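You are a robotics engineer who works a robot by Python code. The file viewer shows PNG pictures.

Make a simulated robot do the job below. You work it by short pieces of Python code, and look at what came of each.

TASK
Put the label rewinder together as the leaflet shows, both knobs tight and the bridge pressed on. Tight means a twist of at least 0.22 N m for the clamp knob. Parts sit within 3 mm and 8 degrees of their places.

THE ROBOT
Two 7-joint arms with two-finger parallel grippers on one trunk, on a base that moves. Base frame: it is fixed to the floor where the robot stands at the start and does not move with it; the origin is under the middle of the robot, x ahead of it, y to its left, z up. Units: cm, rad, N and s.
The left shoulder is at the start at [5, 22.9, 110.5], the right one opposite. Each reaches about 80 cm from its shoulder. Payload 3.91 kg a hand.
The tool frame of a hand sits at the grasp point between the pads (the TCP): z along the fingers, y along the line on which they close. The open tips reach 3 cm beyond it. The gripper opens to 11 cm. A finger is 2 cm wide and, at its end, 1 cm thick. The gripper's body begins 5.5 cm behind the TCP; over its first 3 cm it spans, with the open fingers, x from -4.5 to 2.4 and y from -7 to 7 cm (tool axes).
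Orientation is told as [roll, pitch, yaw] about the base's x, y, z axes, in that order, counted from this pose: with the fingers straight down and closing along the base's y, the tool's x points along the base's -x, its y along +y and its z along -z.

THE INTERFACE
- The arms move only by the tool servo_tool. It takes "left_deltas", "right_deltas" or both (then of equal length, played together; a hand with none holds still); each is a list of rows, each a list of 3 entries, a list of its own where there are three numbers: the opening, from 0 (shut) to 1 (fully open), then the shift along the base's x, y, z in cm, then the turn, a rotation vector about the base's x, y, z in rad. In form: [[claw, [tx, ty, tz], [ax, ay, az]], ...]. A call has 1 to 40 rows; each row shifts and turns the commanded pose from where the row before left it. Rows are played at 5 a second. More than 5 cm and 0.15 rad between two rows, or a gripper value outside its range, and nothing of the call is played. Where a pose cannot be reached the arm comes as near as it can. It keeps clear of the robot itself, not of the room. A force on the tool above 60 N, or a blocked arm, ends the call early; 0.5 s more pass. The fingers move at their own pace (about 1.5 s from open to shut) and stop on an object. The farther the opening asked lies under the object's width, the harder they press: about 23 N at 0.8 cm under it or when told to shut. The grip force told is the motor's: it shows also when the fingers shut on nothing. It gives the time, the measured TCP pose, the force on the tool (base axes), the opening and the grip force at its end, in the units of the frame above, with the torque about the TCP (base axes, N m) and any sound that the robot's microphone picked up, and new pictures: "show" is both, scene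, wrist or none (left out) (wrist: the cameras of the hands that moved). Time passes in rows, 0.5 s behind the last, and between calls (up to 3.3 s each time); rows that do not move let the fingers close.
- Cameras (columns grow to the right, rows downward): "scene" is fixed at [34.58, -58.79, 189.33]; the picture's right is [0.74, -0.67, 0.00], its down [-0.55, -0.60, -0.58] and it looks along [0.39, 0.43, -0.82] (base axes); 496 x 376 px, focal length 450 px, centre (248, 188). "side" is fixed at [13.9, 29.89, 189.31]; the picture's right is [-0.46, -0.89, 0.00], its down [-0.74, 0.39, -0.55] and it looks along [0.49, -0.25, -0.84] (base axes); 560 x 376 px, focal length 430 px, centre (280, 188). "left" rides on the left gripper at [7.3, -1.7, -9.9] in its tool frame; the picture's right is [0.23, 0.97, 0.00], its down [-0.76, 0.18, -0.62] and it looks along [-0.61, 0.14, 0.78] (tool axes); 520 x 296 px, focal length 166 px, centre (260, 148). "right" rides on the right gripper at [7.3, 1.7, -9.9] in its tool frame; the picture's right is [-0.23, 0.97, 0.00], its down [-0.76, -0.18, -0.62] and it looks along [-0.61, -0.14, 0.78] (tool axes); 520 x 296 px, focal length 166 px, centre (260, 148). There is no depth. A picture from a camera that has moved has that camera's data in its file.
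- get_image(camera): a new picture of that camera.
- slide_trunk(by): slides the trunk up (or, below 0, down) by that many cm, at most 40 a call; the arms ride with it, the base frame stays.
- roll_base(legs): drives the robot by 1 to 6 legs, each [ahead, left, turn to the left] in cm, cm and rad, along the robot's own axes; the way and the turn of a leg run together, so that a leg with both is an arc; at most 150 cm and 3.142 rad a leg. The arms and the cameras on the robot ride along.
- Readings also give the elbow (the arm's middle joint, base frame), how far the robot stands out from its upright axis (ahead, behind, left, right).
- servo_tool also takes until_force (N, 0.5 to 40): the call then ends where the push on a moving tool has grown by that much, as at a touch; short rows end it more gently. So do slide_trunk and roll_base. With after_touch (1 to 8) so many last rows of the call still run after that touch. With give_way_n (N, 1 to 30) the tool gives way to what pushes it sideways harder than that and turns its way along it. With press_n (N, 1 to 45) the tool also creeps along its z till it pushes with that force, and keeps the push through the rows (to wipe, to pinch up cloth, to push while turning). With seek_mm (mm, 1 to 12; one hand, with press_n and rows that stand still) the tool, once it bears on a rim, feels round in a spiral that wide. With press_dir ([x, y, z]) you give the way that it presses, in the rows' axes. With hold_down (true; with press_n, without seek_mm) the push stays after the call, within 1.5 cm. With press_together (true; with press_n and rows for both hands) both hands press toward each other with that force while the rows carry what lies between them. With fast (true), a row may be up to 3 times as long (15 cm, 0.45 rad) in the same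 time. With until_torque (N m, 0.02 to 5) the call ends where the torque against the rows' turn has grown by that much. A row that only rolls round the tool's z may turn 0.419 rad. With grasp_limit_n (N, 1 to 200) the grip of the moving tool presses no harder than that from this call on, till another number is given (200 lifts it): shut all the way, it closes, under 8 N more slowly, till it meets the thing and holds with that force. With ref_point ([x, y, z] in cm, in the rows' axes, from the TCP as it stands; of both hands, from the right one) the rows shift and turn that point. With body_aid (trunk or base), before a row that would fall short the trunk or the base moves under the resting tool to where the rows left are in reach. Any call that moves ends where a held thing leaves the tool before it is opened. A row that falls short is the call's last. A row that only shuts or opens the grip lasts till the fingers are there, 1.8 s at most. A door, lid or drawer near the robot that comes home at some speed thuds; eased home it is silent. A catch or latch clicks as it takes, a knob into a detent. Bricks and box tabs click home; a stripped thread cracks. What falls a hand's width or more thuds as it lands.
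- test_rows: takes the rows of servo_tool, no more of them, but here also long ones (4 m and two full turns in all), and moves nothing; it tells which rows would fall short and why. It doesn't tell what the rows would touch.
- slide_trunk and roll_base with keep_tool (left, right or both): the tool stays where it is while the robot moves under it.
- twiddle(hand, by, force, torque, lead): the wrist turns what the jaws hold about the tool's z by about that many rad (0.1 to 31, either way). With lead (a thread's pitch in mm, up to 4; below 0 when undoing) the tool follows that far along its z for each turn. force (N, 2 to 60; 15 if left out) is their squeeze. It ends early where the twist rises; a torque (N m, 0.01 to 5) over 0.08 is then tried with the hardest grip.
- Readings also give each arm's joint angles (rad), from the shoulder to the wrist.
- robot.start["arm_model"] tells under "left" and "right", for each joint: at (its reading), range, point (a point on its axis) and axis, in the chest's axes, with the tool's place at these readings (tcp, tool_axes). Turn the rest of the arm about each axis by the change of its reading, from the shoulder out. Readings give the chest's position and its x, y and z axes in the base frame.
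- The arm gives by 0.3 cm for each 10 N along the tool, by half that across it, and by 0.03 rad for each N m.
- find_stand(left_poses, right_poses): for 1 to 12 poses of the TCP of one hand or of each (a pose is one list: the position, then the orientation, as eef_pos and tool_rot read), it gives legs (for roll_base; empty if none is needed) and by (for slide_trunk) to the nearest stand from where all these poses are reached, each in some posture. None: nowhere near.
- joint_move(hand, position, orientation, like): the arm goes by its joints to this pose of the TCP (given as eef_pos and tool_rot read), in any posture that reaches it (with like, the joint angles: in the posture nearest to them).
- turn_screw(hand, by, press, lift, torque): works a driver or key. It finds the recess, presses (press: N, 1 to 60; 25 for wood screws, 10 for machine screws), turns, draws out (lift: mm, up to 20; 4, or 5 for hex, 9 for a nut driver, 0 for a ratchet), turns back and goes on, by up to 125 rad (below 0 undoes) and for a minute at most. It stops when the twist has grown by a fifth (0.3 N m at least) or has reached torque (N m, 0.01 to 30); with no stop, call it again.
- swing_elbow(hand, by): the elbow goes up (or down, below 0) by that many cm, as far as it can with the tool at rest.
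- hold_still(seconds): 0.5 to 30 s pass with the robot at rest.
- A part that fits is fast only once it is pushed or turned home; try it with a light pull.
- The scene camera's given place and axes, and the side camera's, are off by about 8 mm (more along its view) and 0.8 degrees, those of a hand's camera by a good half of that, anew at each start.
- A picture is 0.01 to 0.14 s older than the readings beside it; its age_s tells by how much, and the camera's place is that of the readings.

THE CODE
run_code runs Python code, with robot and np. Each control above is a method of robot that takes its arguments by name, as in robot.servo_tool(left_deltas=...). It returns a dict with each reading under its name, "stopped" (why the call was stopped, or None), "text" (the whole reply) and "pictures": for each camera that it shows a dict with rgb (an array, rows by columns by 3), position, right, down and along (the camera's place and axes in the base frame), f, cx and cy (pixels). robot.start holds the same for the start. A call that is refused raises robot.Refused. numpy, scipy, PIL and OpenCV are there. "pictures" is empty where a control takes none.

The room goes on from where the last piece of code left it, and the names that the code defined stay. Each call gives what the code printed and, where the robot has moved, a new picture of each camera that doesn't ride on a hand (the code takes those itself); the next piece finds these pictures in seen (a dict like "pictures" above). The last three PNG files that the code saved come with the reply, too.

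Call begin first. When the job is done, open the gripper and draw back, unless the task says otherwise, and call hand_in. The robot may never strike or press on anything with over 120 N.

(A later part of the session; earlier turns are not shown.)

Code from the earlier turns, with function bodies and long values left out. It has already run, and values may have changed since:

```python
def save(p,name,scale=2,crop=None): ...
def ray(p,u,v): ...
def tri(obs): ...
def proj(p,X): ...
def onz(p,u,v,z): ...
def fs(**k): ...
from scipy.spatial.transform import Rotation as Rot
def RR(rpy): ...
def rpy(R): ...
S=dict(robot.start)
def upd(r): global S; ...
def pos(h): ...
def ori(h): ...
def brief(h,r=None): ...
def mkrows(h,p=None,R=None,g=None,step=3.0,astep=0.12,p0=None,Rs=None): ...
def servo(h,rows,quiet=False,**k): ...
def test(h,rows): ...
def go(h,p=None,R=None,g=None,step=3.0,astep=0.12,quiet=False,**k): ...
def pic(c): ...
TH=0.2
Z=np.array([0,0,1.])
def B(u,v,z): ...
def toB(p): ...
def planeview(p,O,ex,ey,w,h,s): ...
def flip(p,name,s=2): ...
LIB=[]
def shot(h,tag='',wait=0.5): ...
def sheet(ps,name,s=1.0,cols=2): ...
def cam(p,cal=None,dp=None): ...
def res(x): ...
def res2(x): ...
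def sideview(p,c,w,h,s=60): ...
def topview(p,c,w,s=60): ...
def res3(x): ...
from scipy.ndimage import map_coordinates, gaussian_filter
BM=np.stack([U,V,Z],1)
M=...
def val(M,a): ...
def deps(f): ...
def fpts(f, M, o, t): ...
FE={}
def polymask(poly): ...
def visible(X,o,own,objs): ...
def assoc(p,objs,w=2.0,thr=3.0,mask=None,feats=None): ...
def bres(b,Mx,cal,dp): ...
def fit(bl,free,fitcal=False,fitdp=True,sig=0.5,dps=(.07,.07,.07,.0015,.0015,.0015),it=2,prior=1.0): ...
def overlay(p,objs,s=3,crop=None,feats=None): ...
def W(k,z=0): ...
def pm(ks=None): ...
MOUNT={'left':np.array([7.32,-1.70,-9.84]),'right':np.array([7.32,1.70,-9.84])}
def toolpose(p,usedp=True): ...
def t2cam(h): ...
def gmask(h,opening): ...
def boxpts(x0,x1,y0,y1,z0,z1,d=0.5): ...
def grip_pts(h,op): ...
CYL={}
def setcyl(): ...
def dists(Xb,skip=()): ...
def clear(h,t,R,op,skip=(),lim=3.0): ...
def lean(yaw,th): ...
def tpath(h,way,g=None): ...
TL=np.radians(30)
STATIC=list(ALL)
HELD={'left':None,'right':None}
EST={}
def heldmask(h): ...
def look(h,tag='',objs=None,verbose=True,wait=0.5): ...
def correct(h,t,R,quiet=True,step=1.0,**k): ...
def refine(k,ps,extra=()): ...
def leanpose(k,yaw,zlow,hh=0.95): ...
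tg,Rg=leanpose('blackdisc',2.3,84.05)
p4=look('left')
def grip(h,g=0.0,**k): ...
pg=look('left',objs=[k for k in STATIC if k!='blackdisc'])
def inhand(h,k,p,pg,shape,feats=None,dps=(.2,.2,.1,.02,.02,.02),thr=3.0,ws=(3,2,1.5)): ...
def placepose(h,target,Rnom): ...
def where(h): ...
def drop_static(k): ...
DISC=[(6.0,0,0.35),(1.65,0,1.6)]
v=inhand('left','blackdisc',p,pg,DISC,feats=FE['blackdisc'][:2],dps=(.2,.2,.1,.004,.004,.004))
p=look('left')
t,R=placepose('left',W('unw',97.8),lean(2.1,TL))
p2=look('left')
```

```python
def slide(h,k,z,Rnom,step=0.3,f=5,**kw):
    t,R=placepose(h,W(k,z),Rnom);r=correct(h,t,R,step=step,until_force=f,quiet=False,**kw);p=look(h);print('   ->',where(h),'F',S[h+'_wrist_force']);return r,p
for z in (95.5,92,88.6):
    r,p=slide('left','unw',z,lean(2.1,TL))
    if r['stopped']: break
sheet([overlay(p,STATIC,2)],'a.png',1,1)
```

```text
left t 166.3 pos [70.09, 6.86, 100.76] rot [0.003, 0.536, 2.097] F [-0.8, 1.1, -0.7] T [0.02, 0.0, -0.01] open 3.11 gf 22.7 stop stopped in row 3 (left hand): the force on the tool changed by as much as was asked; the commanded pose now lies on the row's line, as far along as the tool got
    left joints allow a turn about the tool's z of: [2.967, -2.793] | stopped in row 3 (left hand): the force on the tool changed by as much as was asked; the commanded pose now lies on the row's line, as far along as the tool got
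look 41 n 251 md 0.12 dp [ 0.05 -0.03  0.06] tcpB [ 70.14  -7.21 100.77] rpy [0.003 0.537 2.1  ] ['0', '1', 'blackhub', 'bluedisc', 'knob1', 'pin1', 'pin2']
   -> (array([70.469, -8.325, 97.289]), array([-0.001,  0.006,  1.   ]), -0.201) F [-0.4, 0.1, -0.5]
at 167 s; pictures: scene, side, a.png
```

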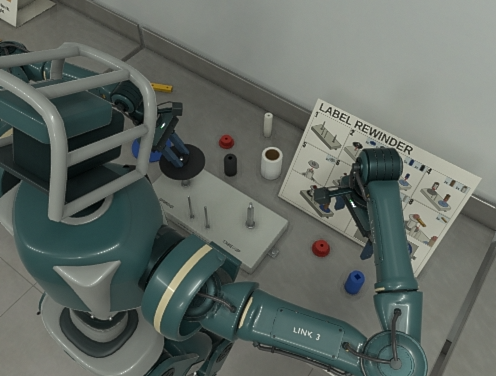

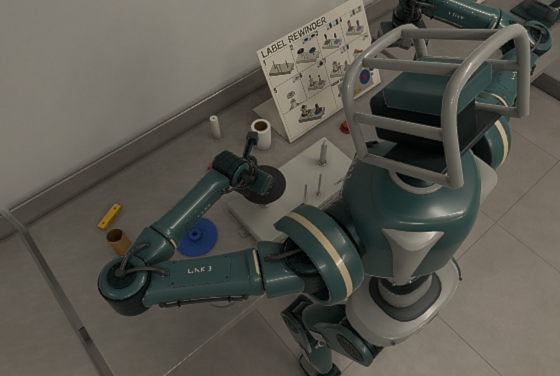

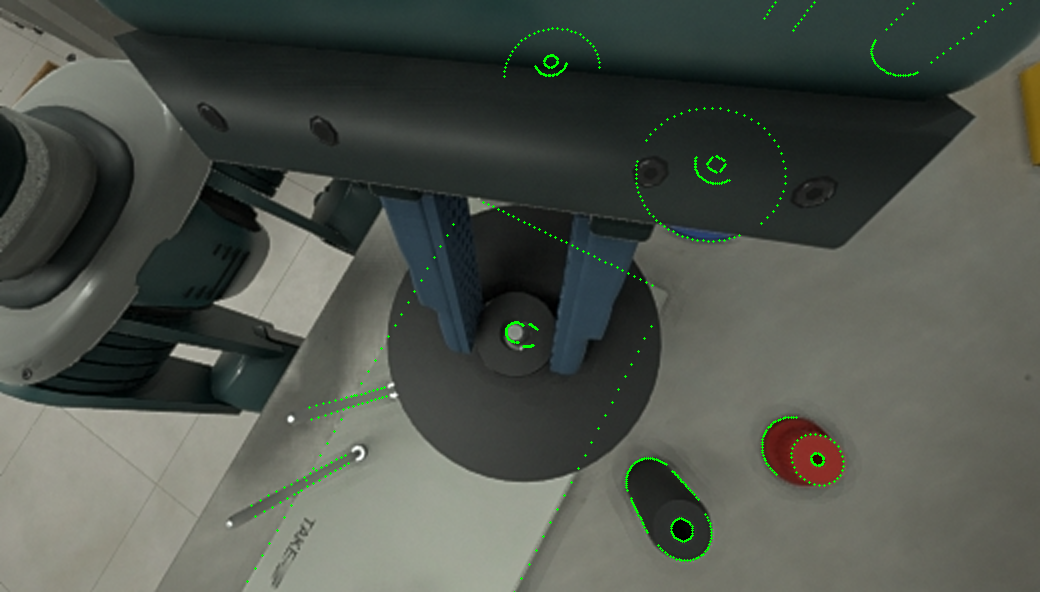

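```python
def center(h,k,z,Rnom,tol=0.035,n=3):
    for i in range(n):
        t,R=placepose(h,W(k,z),Rnom);correct(h,t,R,step=0.3,until_force=6);p=look(h,verbose=False);w=where(h)
        e=w[0][:2]-[M[k+'_u'],M[k+'_v']];print('center err',e.round(3),'z %.2f'%w[0][2],'axis',w[1][:2],'yaw',w[2],S[h+'_wrist_force'])
        if np.linalg.norm(e)<tol: break
    return p
center('left','unw',97.45,lean(2.1,TL))
r=servo('left',[[0,[0,0,-0.15],[0,0,0]]]*12,until_force=6,give_way_n=2);p=look('left');print(where('left'))
```

```text
center err [ 0.022 -0.055] z 97.44 axis [-0.002 -0.006] yaw -0.193 [0.5, 0.3, -0.9]
center err [0.03  0.068] z 97.54 axis [ 0.005 -0.001] yaw -0.202 [-0.8, 0.4, -0.9]
center err [-0.069  0.   ] z 97.40 axis [-0.001  0.006] yaw -0.201 [-0.3, 0.4, -1.2]
left t 172.9 pos [70.17, 7.09, 99.17] rot [0.005, 0.534, 2.1] F [0.2, 0.3, -0.9] T [0.04, 0.0, 0.0] open 3.11 gf 22.9 stop None
    left joints allow a turn about the tool's z of: [2.967, -2.967]
look 45 n 238 md 0.11 dp [ 0.   -0.08 -0.02] tcpB [70.16 -7.09 99.06] rpy [0.004 0.536 2.099] ['0', '1', 'blackhub', 'knob1', 'pin1', 'pin2']
(array([70.476, -8.208, 95.575]), array([0.001, 0.006, 1.   ]), -0.202)
at 173 s; pictures: scene, side
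```

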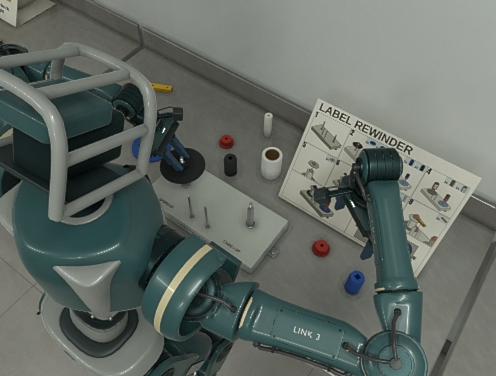

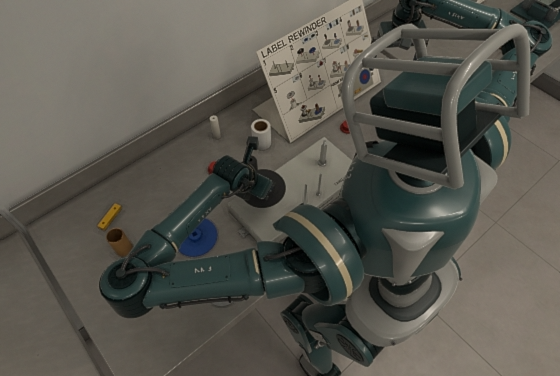

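```python
r=servo('left',[[0,[0,0,-0.3],[0,0,0]]]*22,until_force=6,give_way_n=2);p=look('left');print(where('left'))
if not r['stopped']:
    r=servo('left',[[0,[0,0,-0.12],[0,0,0]]]*16,until_force=5);p=look('left');print(where('left'))
sheet([overlay(p,STATIC,2)],'a.png',1,1)
```

```text
left t 178.1 pos [70.16, 7.1, 92.57] rot [0.003, 0.534, 2.1] F [0.3, 1.1, -0.4] T [0.04, 0.01, -0.02] open 3.11 gf 23.5 stop None
    left joints allow a turn about the tool's z of: [3.316, -2.967]
look 46 n 211 md 0.12 dp [-0.05 -0.1  -0.03] tcpB [70.15 -7.12 92.53] rpy [0.005 0.536 2.1  ] ['0', '1', 'blackhub', 'knob1', 'pin1', 'pin2']
(array([70.466, -8.242, 89.048]), array([0.002, 0.006, 1.   ]), -0.202)
left t 181.7 pos [69.98, 6.94, 91.34] rot [0.003, 0.535, 2.1] F [-0.1, 0.1, 0.5] T [0.02, 0.01, -0.02] open 3.11 gf 23.1 stop stopped in row 13 (left hand): the force on the tool changed by as much as was asked; the commanded pose now lies on the row's line, as far along as the tool got
    left joints allow a turn about the tool's z of: [3.491, -2.967] | stopped in row 13 (left hand): the force on the tool changed by as much as was asked; the commanded pose now lies on the row's line, as far along as the tool got
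look 47 n 196 md 0.14 dp [ 0.09 -0.03  0.04] tcpB [70.1  -7.16 91.41] rpy [0.003 0.537 2.1  ] ['0', '1', 'blackhub', 'knob1', 'pin1', 'pin2']
(array([70.431, -8.272, 87.92 ]), array([-0.   ,  0.006,  1.   ]), -0.201)
at 182 s; pictures: scene, side, a.png
```

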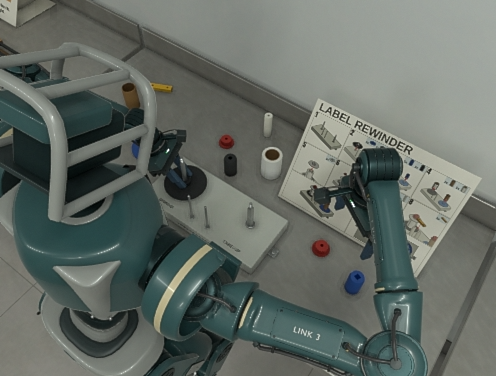

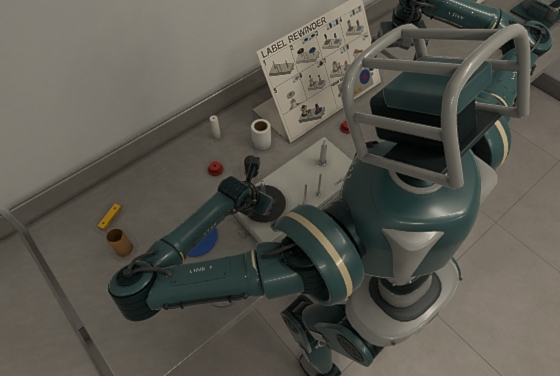

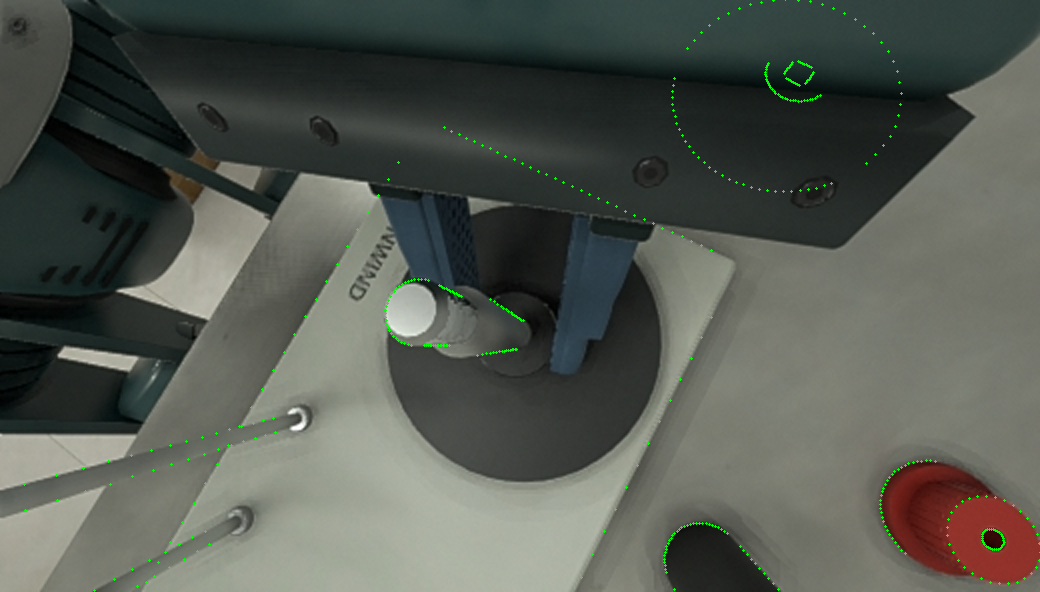

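```python
grip('left',0.5);HELD['left']=None
servo('left',[[0.5,[0,0,0.5],[0,0,0]]]*2+[[0.5,[0,0,2],[0,0,0]]]*7,until_force=6)
CYL['unw_disc']=(M['unw_u'],M['unw_v'],6,87.4,88.25)
M['ud_z0']=87.88;M['ud_zt']=88.19
FE['unw_disc']=[('circ','unw','disc_R','ud_zt','far'),('circ','unw','disc_R','ud_z0','near')];STATIC.append('unw_disc')
p=look('left')
bl=assoc(p,['unw_disc']);print(fit(bl,['ud_z0','ud_zt'],fitdp=False),M['ud_z0'],M['ud_zt'])
def mind(h,t,R,op,skip): 
    c=clear(h,t,R,op,skip=skip,lim=9);c=[x for x in c if x[2]not in('table','plate') or x[1]!='fing'];return c[0]
for a in np.arange(-0.5,5.6,0.4):
    t,R=leanpose('bluedisc',a+TH,84.05);t2,R2=leanpose('tu',a+TH,88.35)
    print('%.1f'%a,mind('left',t,R,5.5,('bluedisc','bluedisc_p')),mind('left',t2,R2,5.5,('tu',)))
```

```text
left t 182.7 pos [69.98, 6.94, 91.34] rot [0.003, 0.534, 2.1] F [-1.5, -0.4, 0.1] T [0.0, -0.01, -0.02] open 5.49 gf 0.0 stop None
    left joints allow a turn about the tool's z of: [3.491, -2.967]
left t 189.2 pos [70.12, 7.09, 106.51] rot [0.003, 0.534, 2.1] F [0.3, 0.1, -0.4] T [0.02, -0.01, 0.02] open 5.49 gf 0.1 stop None
    left joints allow a turn about the tool's z of: [2.967, -2.967]
look 48 n 284 md 0.12 dp [ 0.07 -0.06 -0.  ] tcpB [ 70.06  -7.1  106.5 ] rpy [0.003 0.538 2.099] ['0', '1', '3', 'blackhub', 'knob1', 'pin1', 'pin2', 'unw']
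(32, 0.12222939121825806, {'ud_z0': np.float64(1.0), 'ud_zt': np.float64(0.07401003645426955)}) 87.88 88.19224964125665
-0.5 (3.57, 'body', 'plate') (6.56, 'body', 'plate')
-0.1 (5.01, 'body', 'roller1') (6.56, 'body', 'plate')
0.3 (3.46, 'body', 'roller1') (6.56, 'body', 'plate')
0.7 (1.57, 'body', 'roller1') (4.29, 'body', 'pin2')
1.1 (-0.24, 'back', 'roller1') (3.1, 'body', 'pin2')
1.5 (0.46, 'back', 'roller1') (0.72, 'body', 'pin2')
1.9 (0.42, 'back', 'roller1') (0.01, 'back', 'pin2')
2.3 (-0.24, 'back', 'roller1') (0.13, 'back', 'pin2')
2.7 (1.98, 'body', 'roller1') (0.07, 'back', 'pin2')
3.1 (3.66, 'body', 'roller1') (0.67, 'body', 'pin2')
3.5 (3.56, 'body', 'plate') (3.07, 'body', 'pin2')
3.9 (2.81, 'body', 'plate') (4.26, 'body', 'pin2')
4.3 (3.55, 'body', 'plate') (6.56, 'body', 'plate')
4.7 (4.71, 'wrist', 'unw') (6.56, 'body', 'plate')
5.1 (3.22, 'body', 'plate') (6.56, 'body', 'plate')
5.5 (2.8, 'body', 'plate') (6.56, 'body', 'plate')
at 190 s; pictures: scene, side
```

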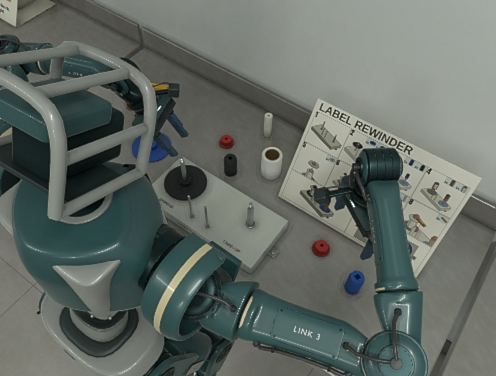

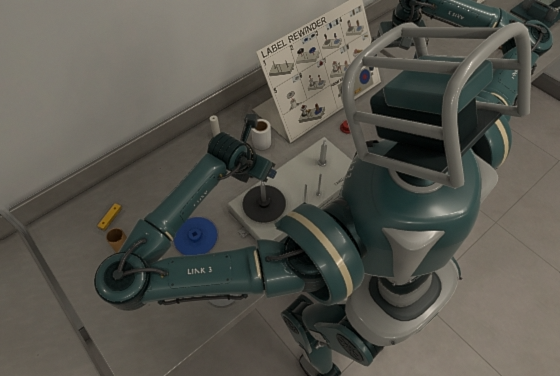

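```python
go('right',B(62,-66,110),[0,0,-0.7],quiet=True)
for a in (0.0,0.4,3.5,3.8):
    t,R=leanpose('bluedisc',a+TH,84.05);t2,R2=leanpose('tu',a+0.127+TH,88.35)
    print(a,tpath('left',[(B(76,8,106),lean(2.1,0.2)),(t+[0,0,14],R),(t,R),(t+[0,0,19],R),(t2+[0,0,14.5],R2),(t2,R2)]))
```

```text
0.0 (16, 'every row is in reach')
0.4 (16, 'every row is in reach')
3.5 (16, 'every row is in reach')
3.8 (16, 'every row is in reach')
at 191 s; pictures: scene, side
```

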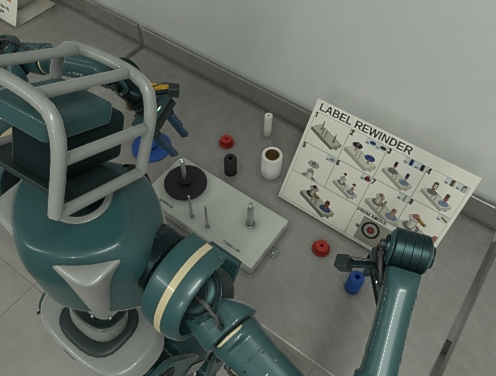

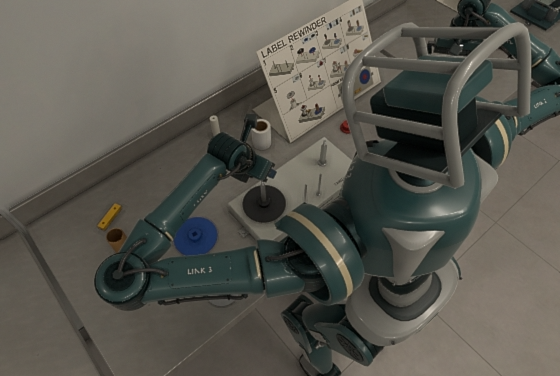

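```python
A=3.5
tg,Rg=leanpose('bluedisc',A+TH,84.05)
go('left',B(76,8,106),lean(2.6,0.35),quiet=True)
go('left',tg+[0,0,14],Rg,quiet=True);p1=look('left')
go('left',tg+[0,0,4],Rg,quiet=True,step=2);p2=look('left')
correct('left',tg+[0,0,0.6],Rg,until_force=4);p3=look('left')
refine('bluedisc',[p1,p2,p3,LIB[8],LIB[15],LIB[13]],extra=['bluedisc_yaw','sq_a'])
print(S['left_joint angles'],S['left_elbow'])
sheet([topview(p,W('bluedisc',M['hub_z']),5,100) for p in(p1,p2,p3)],'a.png',1,3)
sheet([overlay(p3,STATIC,2)],'b.png',1,1)
```

```text
look 49 n 444 md 0.13 dp [ 0.05 -0.02  0.03] tcpB [ 75.44  11.06 101.16] rpy [-0.007  0.528 -2.584] ['1', '2', 'blackhub', 'bluedisc', 'bluehub', 'core', 'knob1', 'knob2', 'roll', 'roller1', 'roller2']
look 50 n 309 md 0.14 dp [ 0.02  0.05 -0.  ] tcpB [75.38 10.84 91.27] rpy [ 0.002  0.521 -2.579] ['1', 'blackhub', 'bluedisc', 'knob1', 'roller1']
look 51 n 197 md 0.16 dp [ 0.07 -0.01  0.  ] tcpB [75.47 10.97 87.62] rpy [ 0.001  0.521 -2.588] ['1', 'blackhub', 'bluedisc', 'knob1', 'roller1', 'unw']
bluedisc {'bluedisc_u': (76.273, 0.006), 'bluedisc_v': (11.282, 0.008), 'bluedisc_yaw': (-0.11, 0.032), 'sq_a': (0.591, 0.008)}
[1.211, 1.216, -1.763, 2.244, -2.567, 1.237, 1.648] [45.08, 42.04, 114.39]
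at 200 s; pictures: scene, side, a.png, b.png
```

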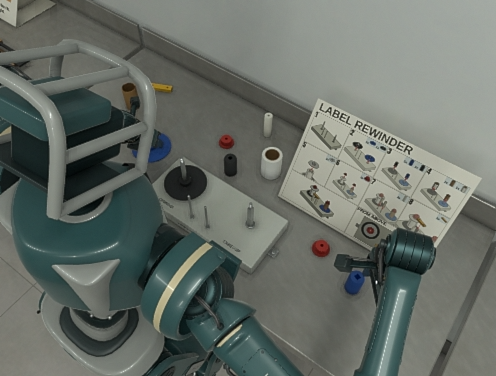

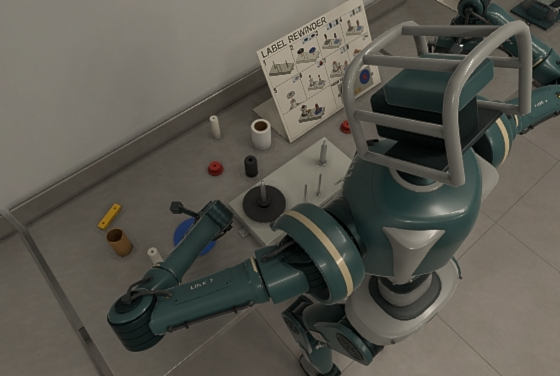

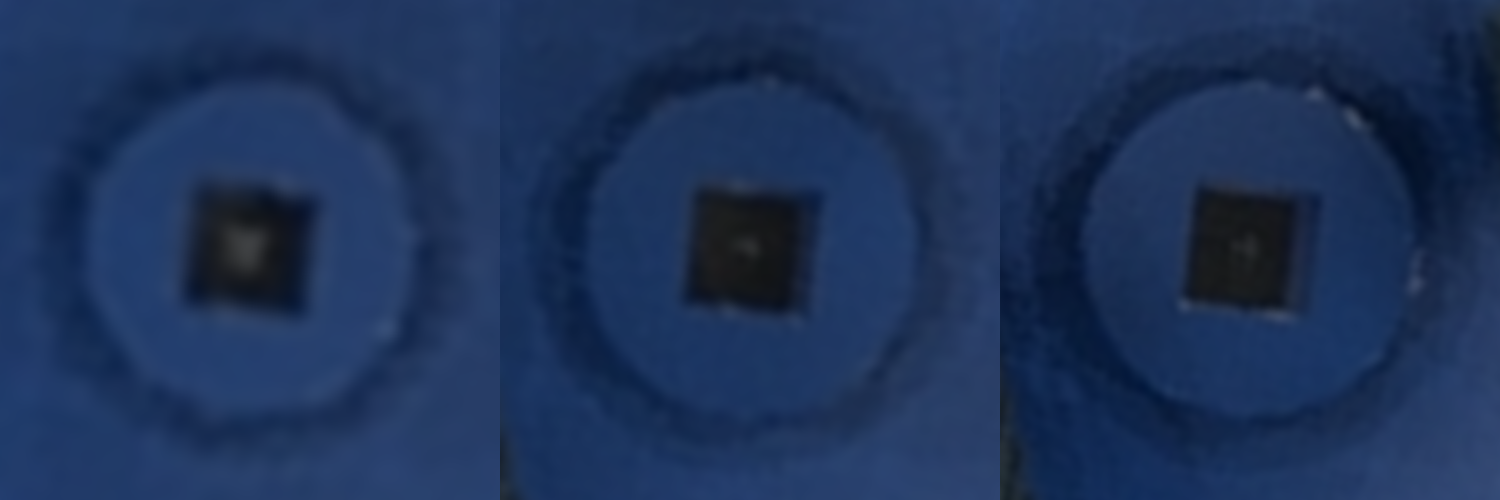

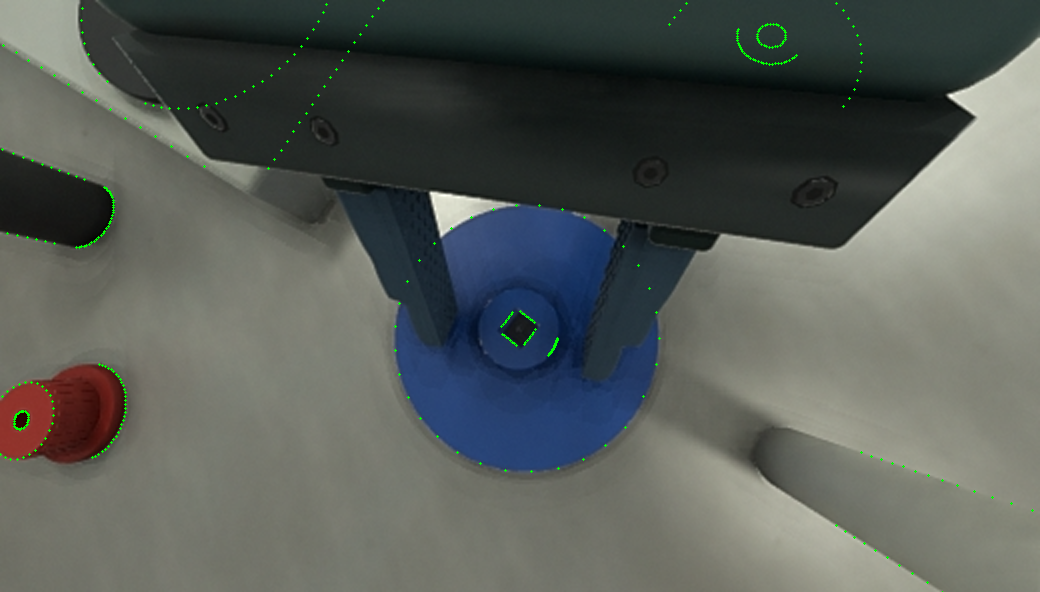

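```python
tg,Rg=leanpose('bluedisc',A+TH,84.0)
correct('left',tg,Rg,step=0.15,until_force=3,quiet=False)
grip('left',0.0);pg=look('left',objs=[k for k in STATIC if k!='bluedisc'])
drop_static('bluedisc')
RIM=FE['bluedisc'][:2]
inhand('left','bluedisc',pg,pg,DISC,feats=RIM,dps=(.2,.2,.1,.004,.004,.004))
servo('left',[[0,[0,0,0.5],[0,0,0]]]*4+[[0,[0,0,2],[0,0,0]]]*8)
p=look('left');v=inhand('left','bluedisc',p,pg,DISC,feats=RIM,dps=(.2,.2,.1,.004,.004,.004))
Rn=lean(A+0.127+TH,TL)
t,R=placepose('left',W('tu',101.5),Rn)
go('left',t,R,step=2,quiet=True);p=look('left');v=inhand('left','bluedisc',p,pg,DISC,feats=RIM,dps=(.2,.2,.1,.004,.004,.004));print(where('left'),M['tu_u'],M['tu_v'])
print(S['left_joint angles'],S['left_elbow'])
sheet([overlay(p,STATIC,2),overlay(v,['bluedisc'],2)],'a.png',1,1)
sheet([topview(cam(x),W('bluedisc',M['hub_z']),5,100) for x in(pg,v)],'b.png',1,2)
```

```text
left t 201.1 pos [71.68, 25.7, 86.97] rot [0.001, 0.527, -2.583] F [0.3, -0.7, -0.2] T [-0.01, 0.0, 0.02] open 5.49 gf 0.0 stop None
    left joints allow a turn about the tool's z of: [4.887, -1.396]
left t 201.8 pos [71.67, 25.71, 86.95] rot [0.001, 0.527, -2.583] F [0.2, 0.6, 0.4] T [0.03, -0.02, 0.0] open 3.15 gf 23.2 stop None
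    left joints allow a turn about the tool's z of: [4.887, -1.396]
look 52 n 125 md 0.13 dp [0.01 0.   0.02] tcpB [75.39 10.95 87.04] rpy [ 0.001  0.527 -2.583] ['1', 'blackhub', 'knob1', 'roller1', 'unw']
inhand bluedisc n 22 md 0.11 dp [-0.014  0.022  0.067 -0.    -0.    -0.   ] o [-0.945  0.025  3.51 ] a [ 0.503  0.001 -0.864]
left t 205.1 pos [71.62, 25.75, 104.91] rot [0.001, 0.525, -2.583] F [0.5, -0.4, -1.0] T [0.04, 0.03, 0.03] open 3.13 gf 23.0 stop None
    left joints allow a turn about the tool's z of: [4.363, -1.571]
look 53 n 383 md 0.13 dp [0.05 0.03 0.03] tcpB [ 75.36  11.16 104.93] rpy [ 0.001  0.527 -2.583] ['1', 'blackhub', 'bluehub', 'core', 'knob1', 'knob2', 'roll', 'roller1', 'roller2', 'unw']
inhand bluedisc n 24 md 0.09 dp [-0.101 -0.014  0.087 -0.     0.    -0.   ] o [-0.874  0.04   3.574] a [ 0.503  0.001 -0.865]
look 54 n 269 md 0.13 dp [ 0.01  0.03 -0.02] tcpB [ 69.95 -30.65 105.37] rpy [ 0.003  0.529 -2.456] ['0', '1', '3', 'blackhub', 'bluehub', 'knob2', 'pin1', 'pin2', 'roll', 'unw']
inhand bluedisc n 23 md 0.08 dp [-0.099 -0.013  0.085 -0.    -0.     0.   ] o [-0.876  0.04   3.571] a [ 0.503  0.001 -0.864]
(array([ 70.901, -30.211, 101.846]), array([-0.002,  0.   ,  1.   ]), 0.015) 70.8831815702947 -30.251458604970864
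[1.897, -0.278, -1.684, 1.658, -1.634, 1.731, 2.377] [68.6, 7.19, 128.0]
at 211 s; pictures: scene, side, a.png, b.png
```

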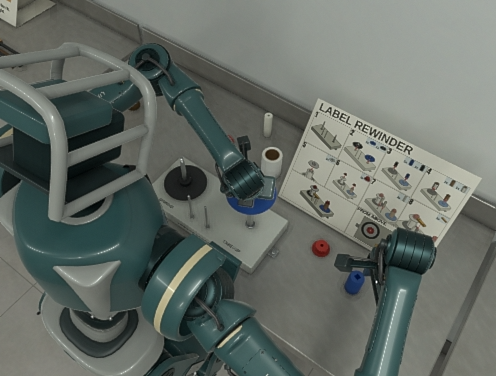

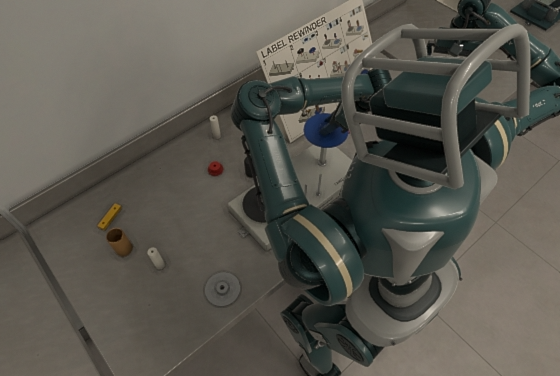

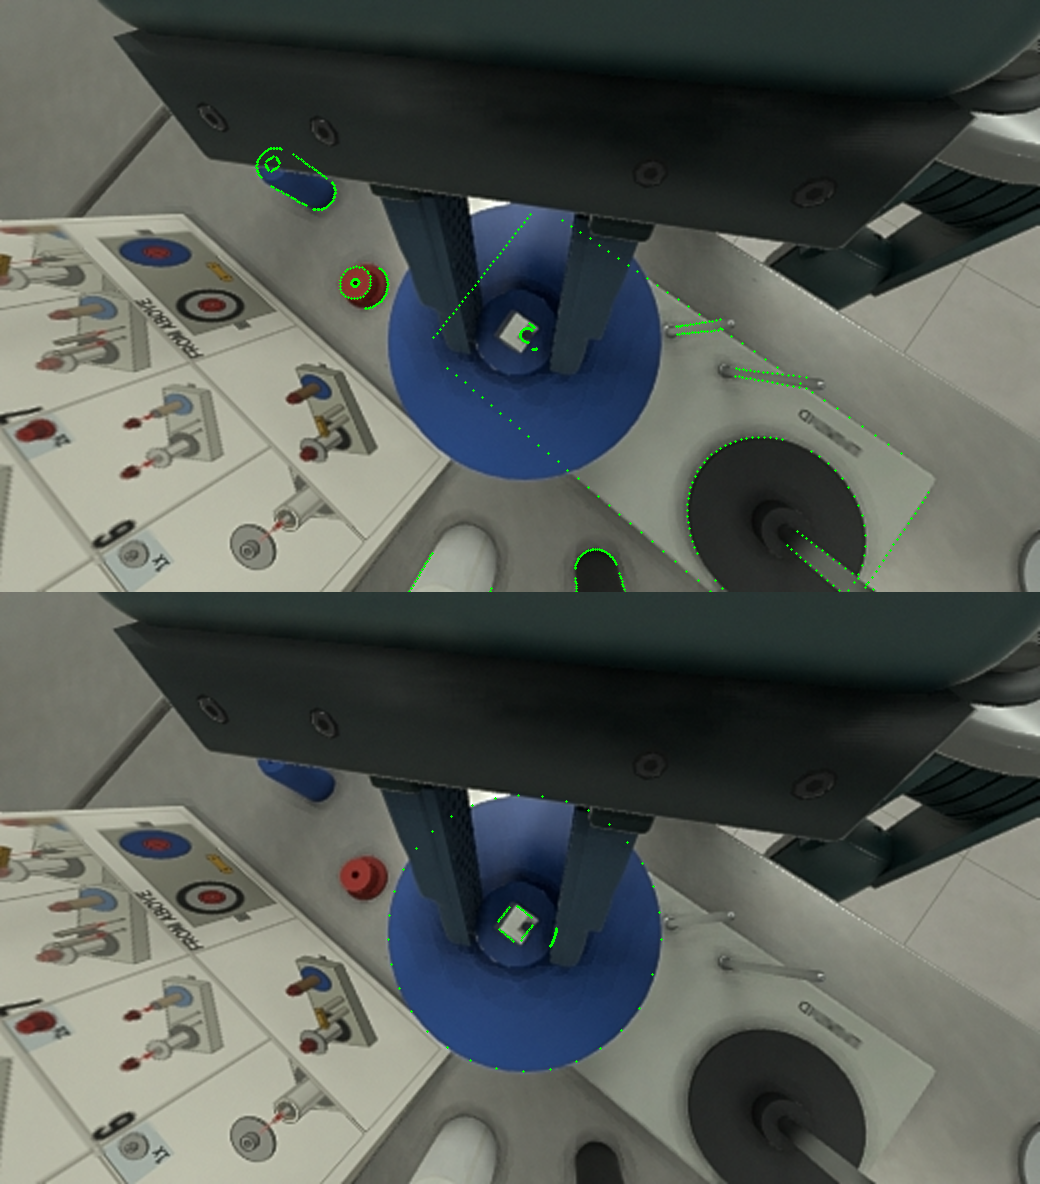

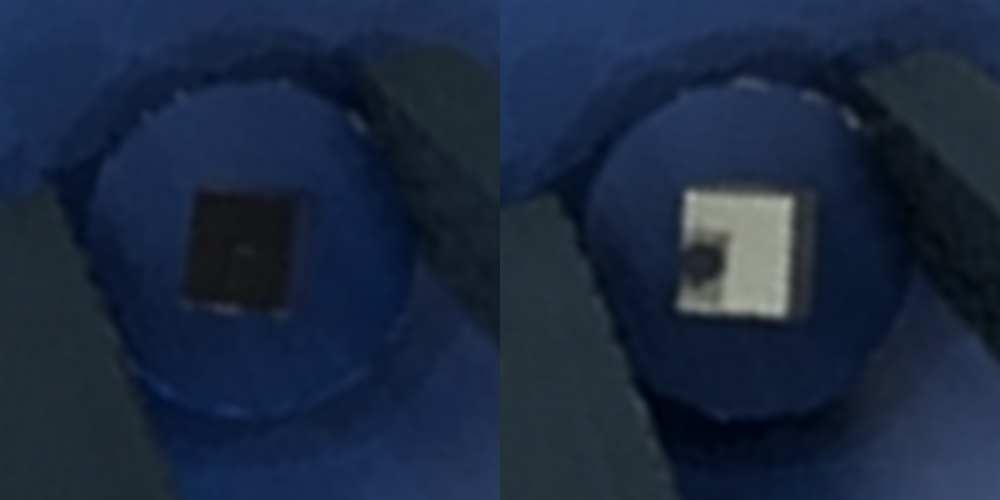

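```python
def sqyaw(q,c,r0=0.35,r1=0.85,s=100):
    im=topview(q,c,3,s).astype(float);im=gaussian_filter(im,(3,3,0));n=im.shape[0];yy,xx=(np.mgrid[:n,:n]+.5-n/2)/s
    acc=0
    for ch in range(3):
        gy,gx=np.gradient(im[...,ch]);g=-gy-1j*gx  # u + i v
        m=(np.maximum(abs(xx),abs(yy))>r0)&(np.hypot(xx,yy)<r1)
        acc+=(np.exp(4j*np.angle(g))*abs(g)**2*m).sum()
    return np.angle(acc)/4
print('before',[round(sqyaw(cam(x),W('bluedisc',M['hub_z'])),3) for x in(p1,p2,p3,pg)])
print('held',sqyaw(cam(v),W('bluedisc',M['hub_z'])))
y0=M['bluedisc_yaw'];v['sm']=gaussian_filter(v['rgb'].astype(float),(0.6,0.6,0))
# edge by edge
for it in range(2):
    bl=assoc(v,['bluedisc'],2.5,feats=[FE['bluedisc'][2]]);b=bl[0];q=cam(v)
    X=np.array([toB(onz(q,*m,M['hub_z'])) for m in b['m']])[:,:2]-[M['bluedisc_u'],M['bluedisc_v']]
for e in range(4):
    m=np.floor(b['t']*4)==e;a=e*np.pi/2;Y=X[m]@np.array([[np.cos(a),-np.sin(a)],[np.sin(a),np.cos(a)]]);print(e,m.sum(),-np.polyfit(Y[:,1],Y[:,0],1)[0],Y[:,0].mean())
t,R=placepose('left',W('tu',98.3),lean(A+0.08+TH,TL));correct('left',t,R,until_force=4);p=look('left');print(where('left'))
v=inhand('left','bluedisc',p,pg,DISC,feats=RIM,dps=(.2,.2,.1,.004,.004,.004));print('held',sqyaw(cam(v),W('bluedisc',M['hub_z'])))
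sheet([topview(p,W('tu',z),3,200) for z in(95.3,where('left')[0][2])],'a.png',1,2)
```

```text
before [np.float64(-0.132), np.float64(-0.106), np.float64(-0.114), np.float64(-0.106)]
held -0.06486954544390684
0 5 -0.05257430446024154 0.557364114171466
1 3 -0.11109366341704037 0.6762839577540026
2 5 -0.02889625561988473 0.6495775533693887
3 4 -0.04510985596362768 0.3986125212658562
look 55 n 251 md 0.13 dp [ 0.01  0.02 -0.03] tcpB [ 70.07 -30.84 101.73] rpy [ 0.     0.527 -2.497] ['0', '1', '3', 'blackhub', 'bluehub', 'knob2', 'pin1', 'pin2', 'unw']
(array([ 71.029, -30.429,  98.205]), array([ 0.   , -0.001,  1.   ]), -0.024)
inhand bluedisc n 24 md 0.09 dp [-0.1   -0.012  0.087 -0.    -0.     0.   ] o [-0.876  0.041  3.573] a [ 0.503  0.001 -0.865]
held -0.061358948560955834
at 213 s; pictures: scene, side, a.png
```

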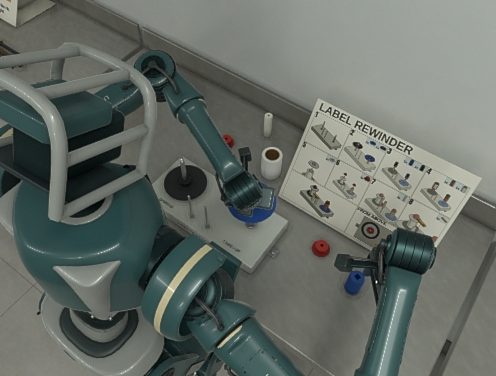

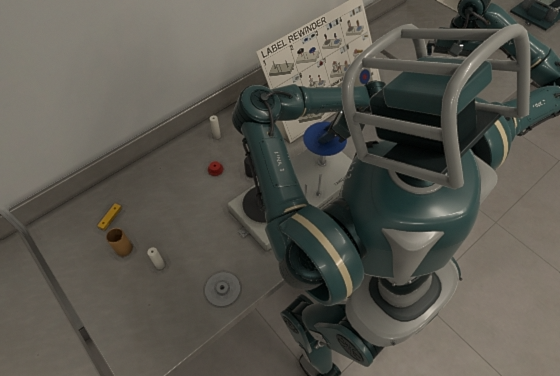

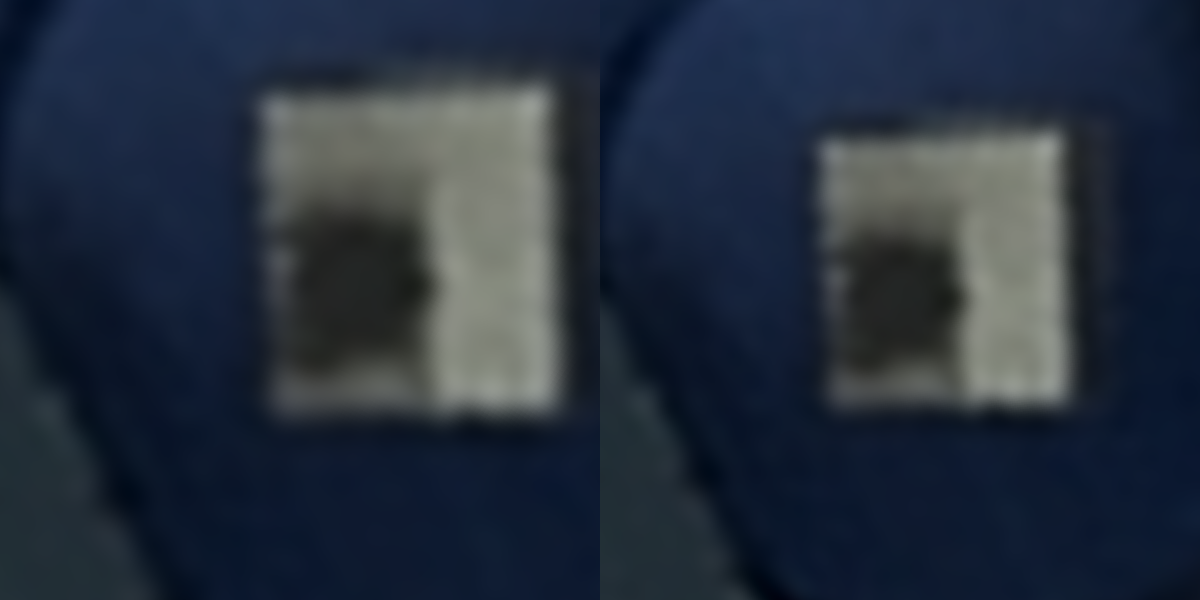

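```python
M['bluedisc_yaw']=-0.058
v=inhand('left','bluedisc',p,pg,DISC,feats=RIM,dps=(.2,.2,.1,.004,.004,.004))
Rn=lean(A+0.073+TH,TL)
center('left','tu',97.9,Rn,tol=0.08,n=2)
r,p=slide('left','tu',96.3,Rn,step=0.25,f=4)
if not r['stopped']:
    p=center('left','tu',96.2,Rn,tol=0.06,n=2)
    r=servo('left',[[0,[0,0,-0.15],[0,0,0]]]*14,until_force=6,give_way_n=2);p=look('left');print(where('left'))
sheet([topview(p,W('tu',where('left')[0][2]+1.56),4,150)],'a.png',1,1)
```

```text
inhand bluedisc n 24 md 0.09 dp [-0.1   -0.012  0.087 -0.    -0.     0.   ] o [-0.876  0.041  3.573] a [ 0.503  0.001 -0.865]
center err [0.014 0.016] z 97.92 axis [-0.    -0.001] yaw 0.014 [0.5, 1.0, -0.2]
left t 216.4 pos [74.47, -16.11, 99.81] rot [-0.001, 0.526, -2.511] F [0.1, 0.5, -1.2] T [0.01, 0.01, -0.01] open 3.13 gf 23.0 stop None
    left joints allow a turn about the tool's z of: [5.411, -0.698]
look 57 n 236 md 0.13 dp [ 0.09  0.04 -0.07] tcpB [ 69.87 -30.59  99.85] rpy [ 0.001  0.526 -2.511] ['0', '1', '3', 'bluehub', 'knob2', 'pin1', 'pin2', 'unw']
   -> (array([ 70.827, -30.195,  96.322]), array([0.001, 0.   , 1.   ]), 0.013) F [0.8, -0.2, -1.4]
center err [ 0.033 -0.024] z 96.16 axis [ 0.001 -0.   ] yaw 0.013 [-0.1, -0.7, -0.8]
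left t 221.3 pos [74.57, -16.03, 97.84] rot [-0.001, 0.527, -2.511] F [0.0, 0.0, -1.3] T [-0.02, 0.01, -0.05] open 3.13 gf 23.0 stop None
    left joints allow a turn about the tool's z of: [5.411, -0.698]
look 59 n 232 md 0.12 dp [ 0.04 -0.01 -0.07] tcpB [ 69.97 -30.65  97.58] rpy [ 0.002  0.526 -2.511] ['0', '1', 'bluehub', 'knob2', 'pin1', 'pin2', 'unw']
(array([ 70.932, -30.256,  94.055]), array([0.   , 0.001, 1.   ]), 0.014)
at 222 s; pictures: scene, side, a.png
```

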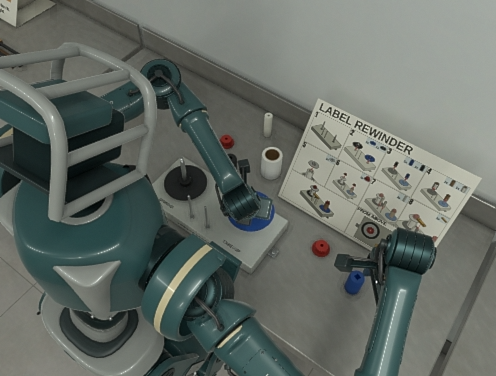

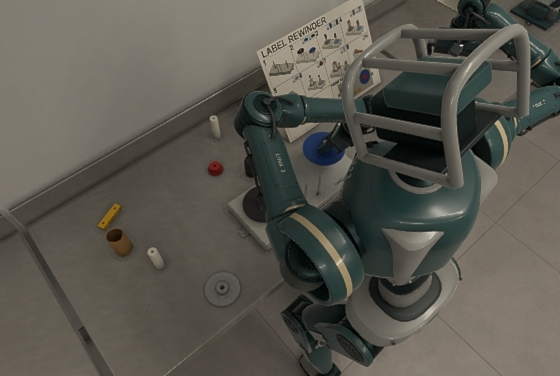

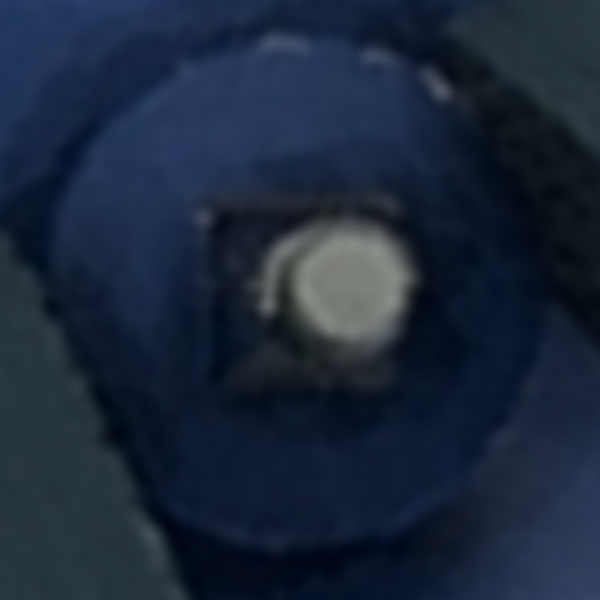

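```python
r=servo('left',[[0,[0,0,-0.3],[0,0,0]]]*18,until_force=6,give_way_n=2);p=look('left');print(where('left'))
if not r['stopped']:
    r=servo('left',[[0,[0,0,-0.12],[0,0,0]]]*14,until_force=5);p=look('left');print(where('left'))
sheet([overlay(p,STATIC,2)],'a.png',1,1)
```

```text
left t 225.8 pos [74.6, -16.24, 92.14] rot [-0.001, 0.527, -2.511] F [0.1, 0.2, -1.1] T [0.04, 0.01, -0.04] open 3.13 gf 23.0 stop None
    left joints allow a turn about the tool's z of: [5.411, -0.698]
look 60 n 216 md 0.12 dp [0.05 0.1  0.01] tcpB [ 69.96 -30.65  92.17] rpy [ 0.003  0.526 -2.511] ['1', '2', 'bluehub', 'knob2', 'pin1', 'pin2', 'unw']
(array([ 70.926, -30.264,  88.637]), array([-0.   ,  0.002,  1.   ]), 0.013)
left t 228.9 pos [74.69, -16.31, 91.45] rot [-0.001, 0.527, -2.511] F [-0.2, -0.5, -0.7] T [-0.01, -0.02, 0.01] open 3.13 gf 23.2 stop stopped in row 10 (left hand): the force on the tool changed by as much as was asked; the commanded pose now lies on the row's line, as far along as the tool got
    left joints allow a turn about the tool's z of: [5.411, -0.873] | stopped in row 10 (left hand): the force on the tool changed by as much as was asked; the commanded pose now lies on the row's line, as far along as the tool got
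look 61 n 225 md 0.11 dp [ 0.01  0.15 -0.04] tcpB [ 69.96 -30.66  91.41] rpy [ 0.002  0.525 -2.511] ['1', '2', 'bluehub', 'knob2', 'pin1', 'pin2', 'unw']
(array([ 70.915, -30.269,  87.874]), array([0.001, 0.001, 1.   ]), 0.013)
at 229 s; pictures: scene, side, a.png
```

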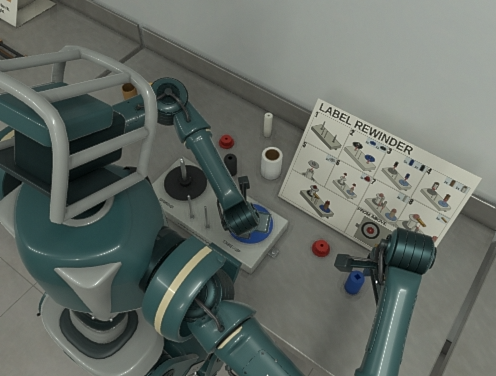

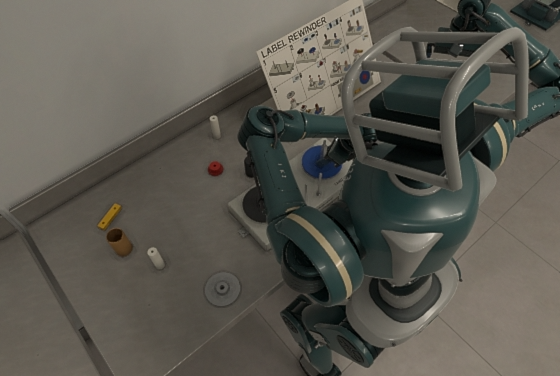

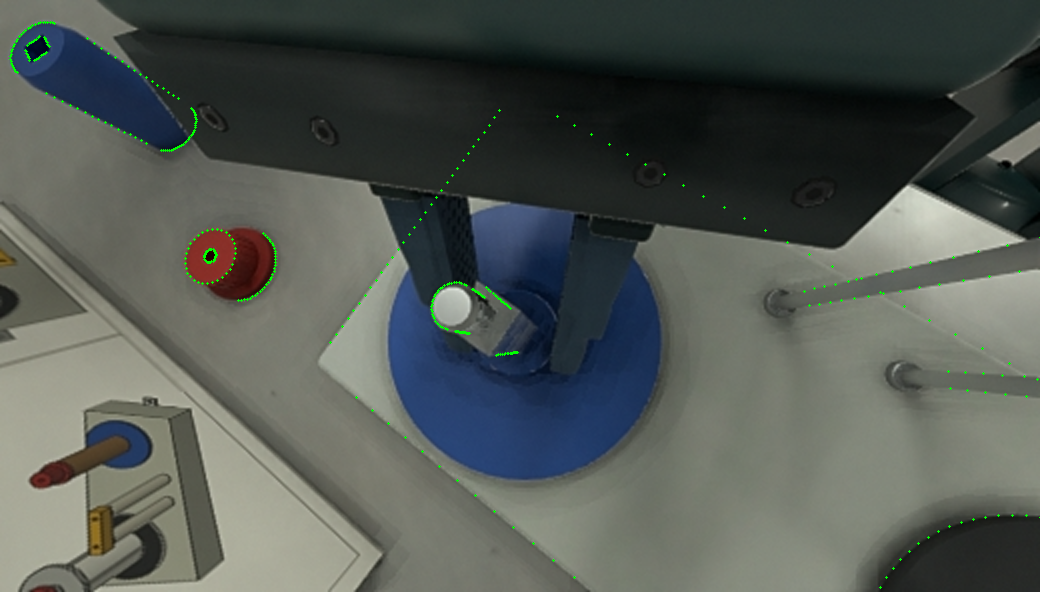

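```python
grip('left',0.5);HELD['left']=None
servo('left',[[0.5,[0,0,0.5],[0,0,0]]]*2+[[0.5,[0,0,2],[0,0,0]]]*8,until_force=6,quiet=True)
CYL['tu_disc']=(M['tu_u'],M['tu_v'],6,87.4,88.25)
FE['tu_disc']=[('circ','tu','disc_R','ud_zt','far'),('circ','tu','disc_R','ud_z0','near')];STATIC.append('tu_disc')
p=look('left')
for yw in (0.6,1.0,1.4,1.8,2.2):
    print(yw,clear('left',W('blackhub',89.6),[0,0,yw],6.5,skip=('blackhub',),lim=4),clear('left',W('unw',95.45),[0,0,yw],6.5,skip=('unw',),lim=4))
YW=1.5
go('left',B(78,-18,107),lean(2.4,0.2),g=0.6,quiet=True)
go('left',W('blackhub',104),[0,0,YW],quiet=True);p1=look('left')
go('left',W('blackhub',94.5),[0,0,YW],step=2,quiet=True);p2=look('left')
sheet([overlay(p2,STATIC,2)],'a.png',1,1);print(S['left_joint angles'])
```

```text
left t 230.1 pos [74.7, -16.3, 91.45] rot [-0.001, 0.527, -2.511] F [0.8, 0.9, 0.2] T [0.0, -0.02, 0.04] open 5.54 gf 0.0 stop None
    left joints allow a turn about the tool's z of: [5.411, -0.873]
look 62 n 391 md 0.13 dp [-0.01  0.02 -0.03] tcpB [ 69.96 -30.61 108.44] rpy [ 0.001  0.527 -2.51 ] ['0', '1', '2', '3', 'blackhub', 'bluehub', 'knob2', 'pin1', 'roll', 'tu', 'unw']
0.6 [(3.0, 'fing', 'table'), (3.16, 'fing', 'plate'), (3.62, 'fing', 'roll'), (3.86, 'body', 'roll')] []
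1.0 [(1.95, 'fing', 'plate'), (3.0, 'fing', 'table'), (3.33, 'fing', 'unw_disc'), (3.65, 'fing', 'roll'), (3.94, 'body', 'roll')] []
1.4 [(1.35, 'fing', 'plate'), (3.0, 'fing', 'table'), (3.39, 'fing', 'unw_disc')] []
1.8 [(1.39, 'fing', 'plate'), (3.0, 'fing', 'table'), (3.38, 'fing', 'unw_disc')] []
2.2 [(1.4, 'fing', 'plate'), (3.0, 'fing', 'table')] []
look 63 n 313 md 0.15 dp [ 0.06 -0.06  0.01] tcpB [ 83.64 -13.67 103.88] rpy [0.006 0.003 1.501] ['0', '3', 'blackhub', 'cleardisc', 'knob1', 'pin1', 'roll', 'roller2', 'unw']
look 64 n 321 md 0.22 dp [ 0.02  0.02 -0.03] tcpB [ 83.79 -13.6   94.72] rpy [-0.    -0.003  1.502] ['0', '3', 'blackhub', 'cleardisc', 'knob1', 'roll', 'roller2', 'unw']
[1.534, 0.368, -1.662, 1.541, -1.604, 1.47, -0.665]
at 245 s; pictures: scene, side, a.png
```

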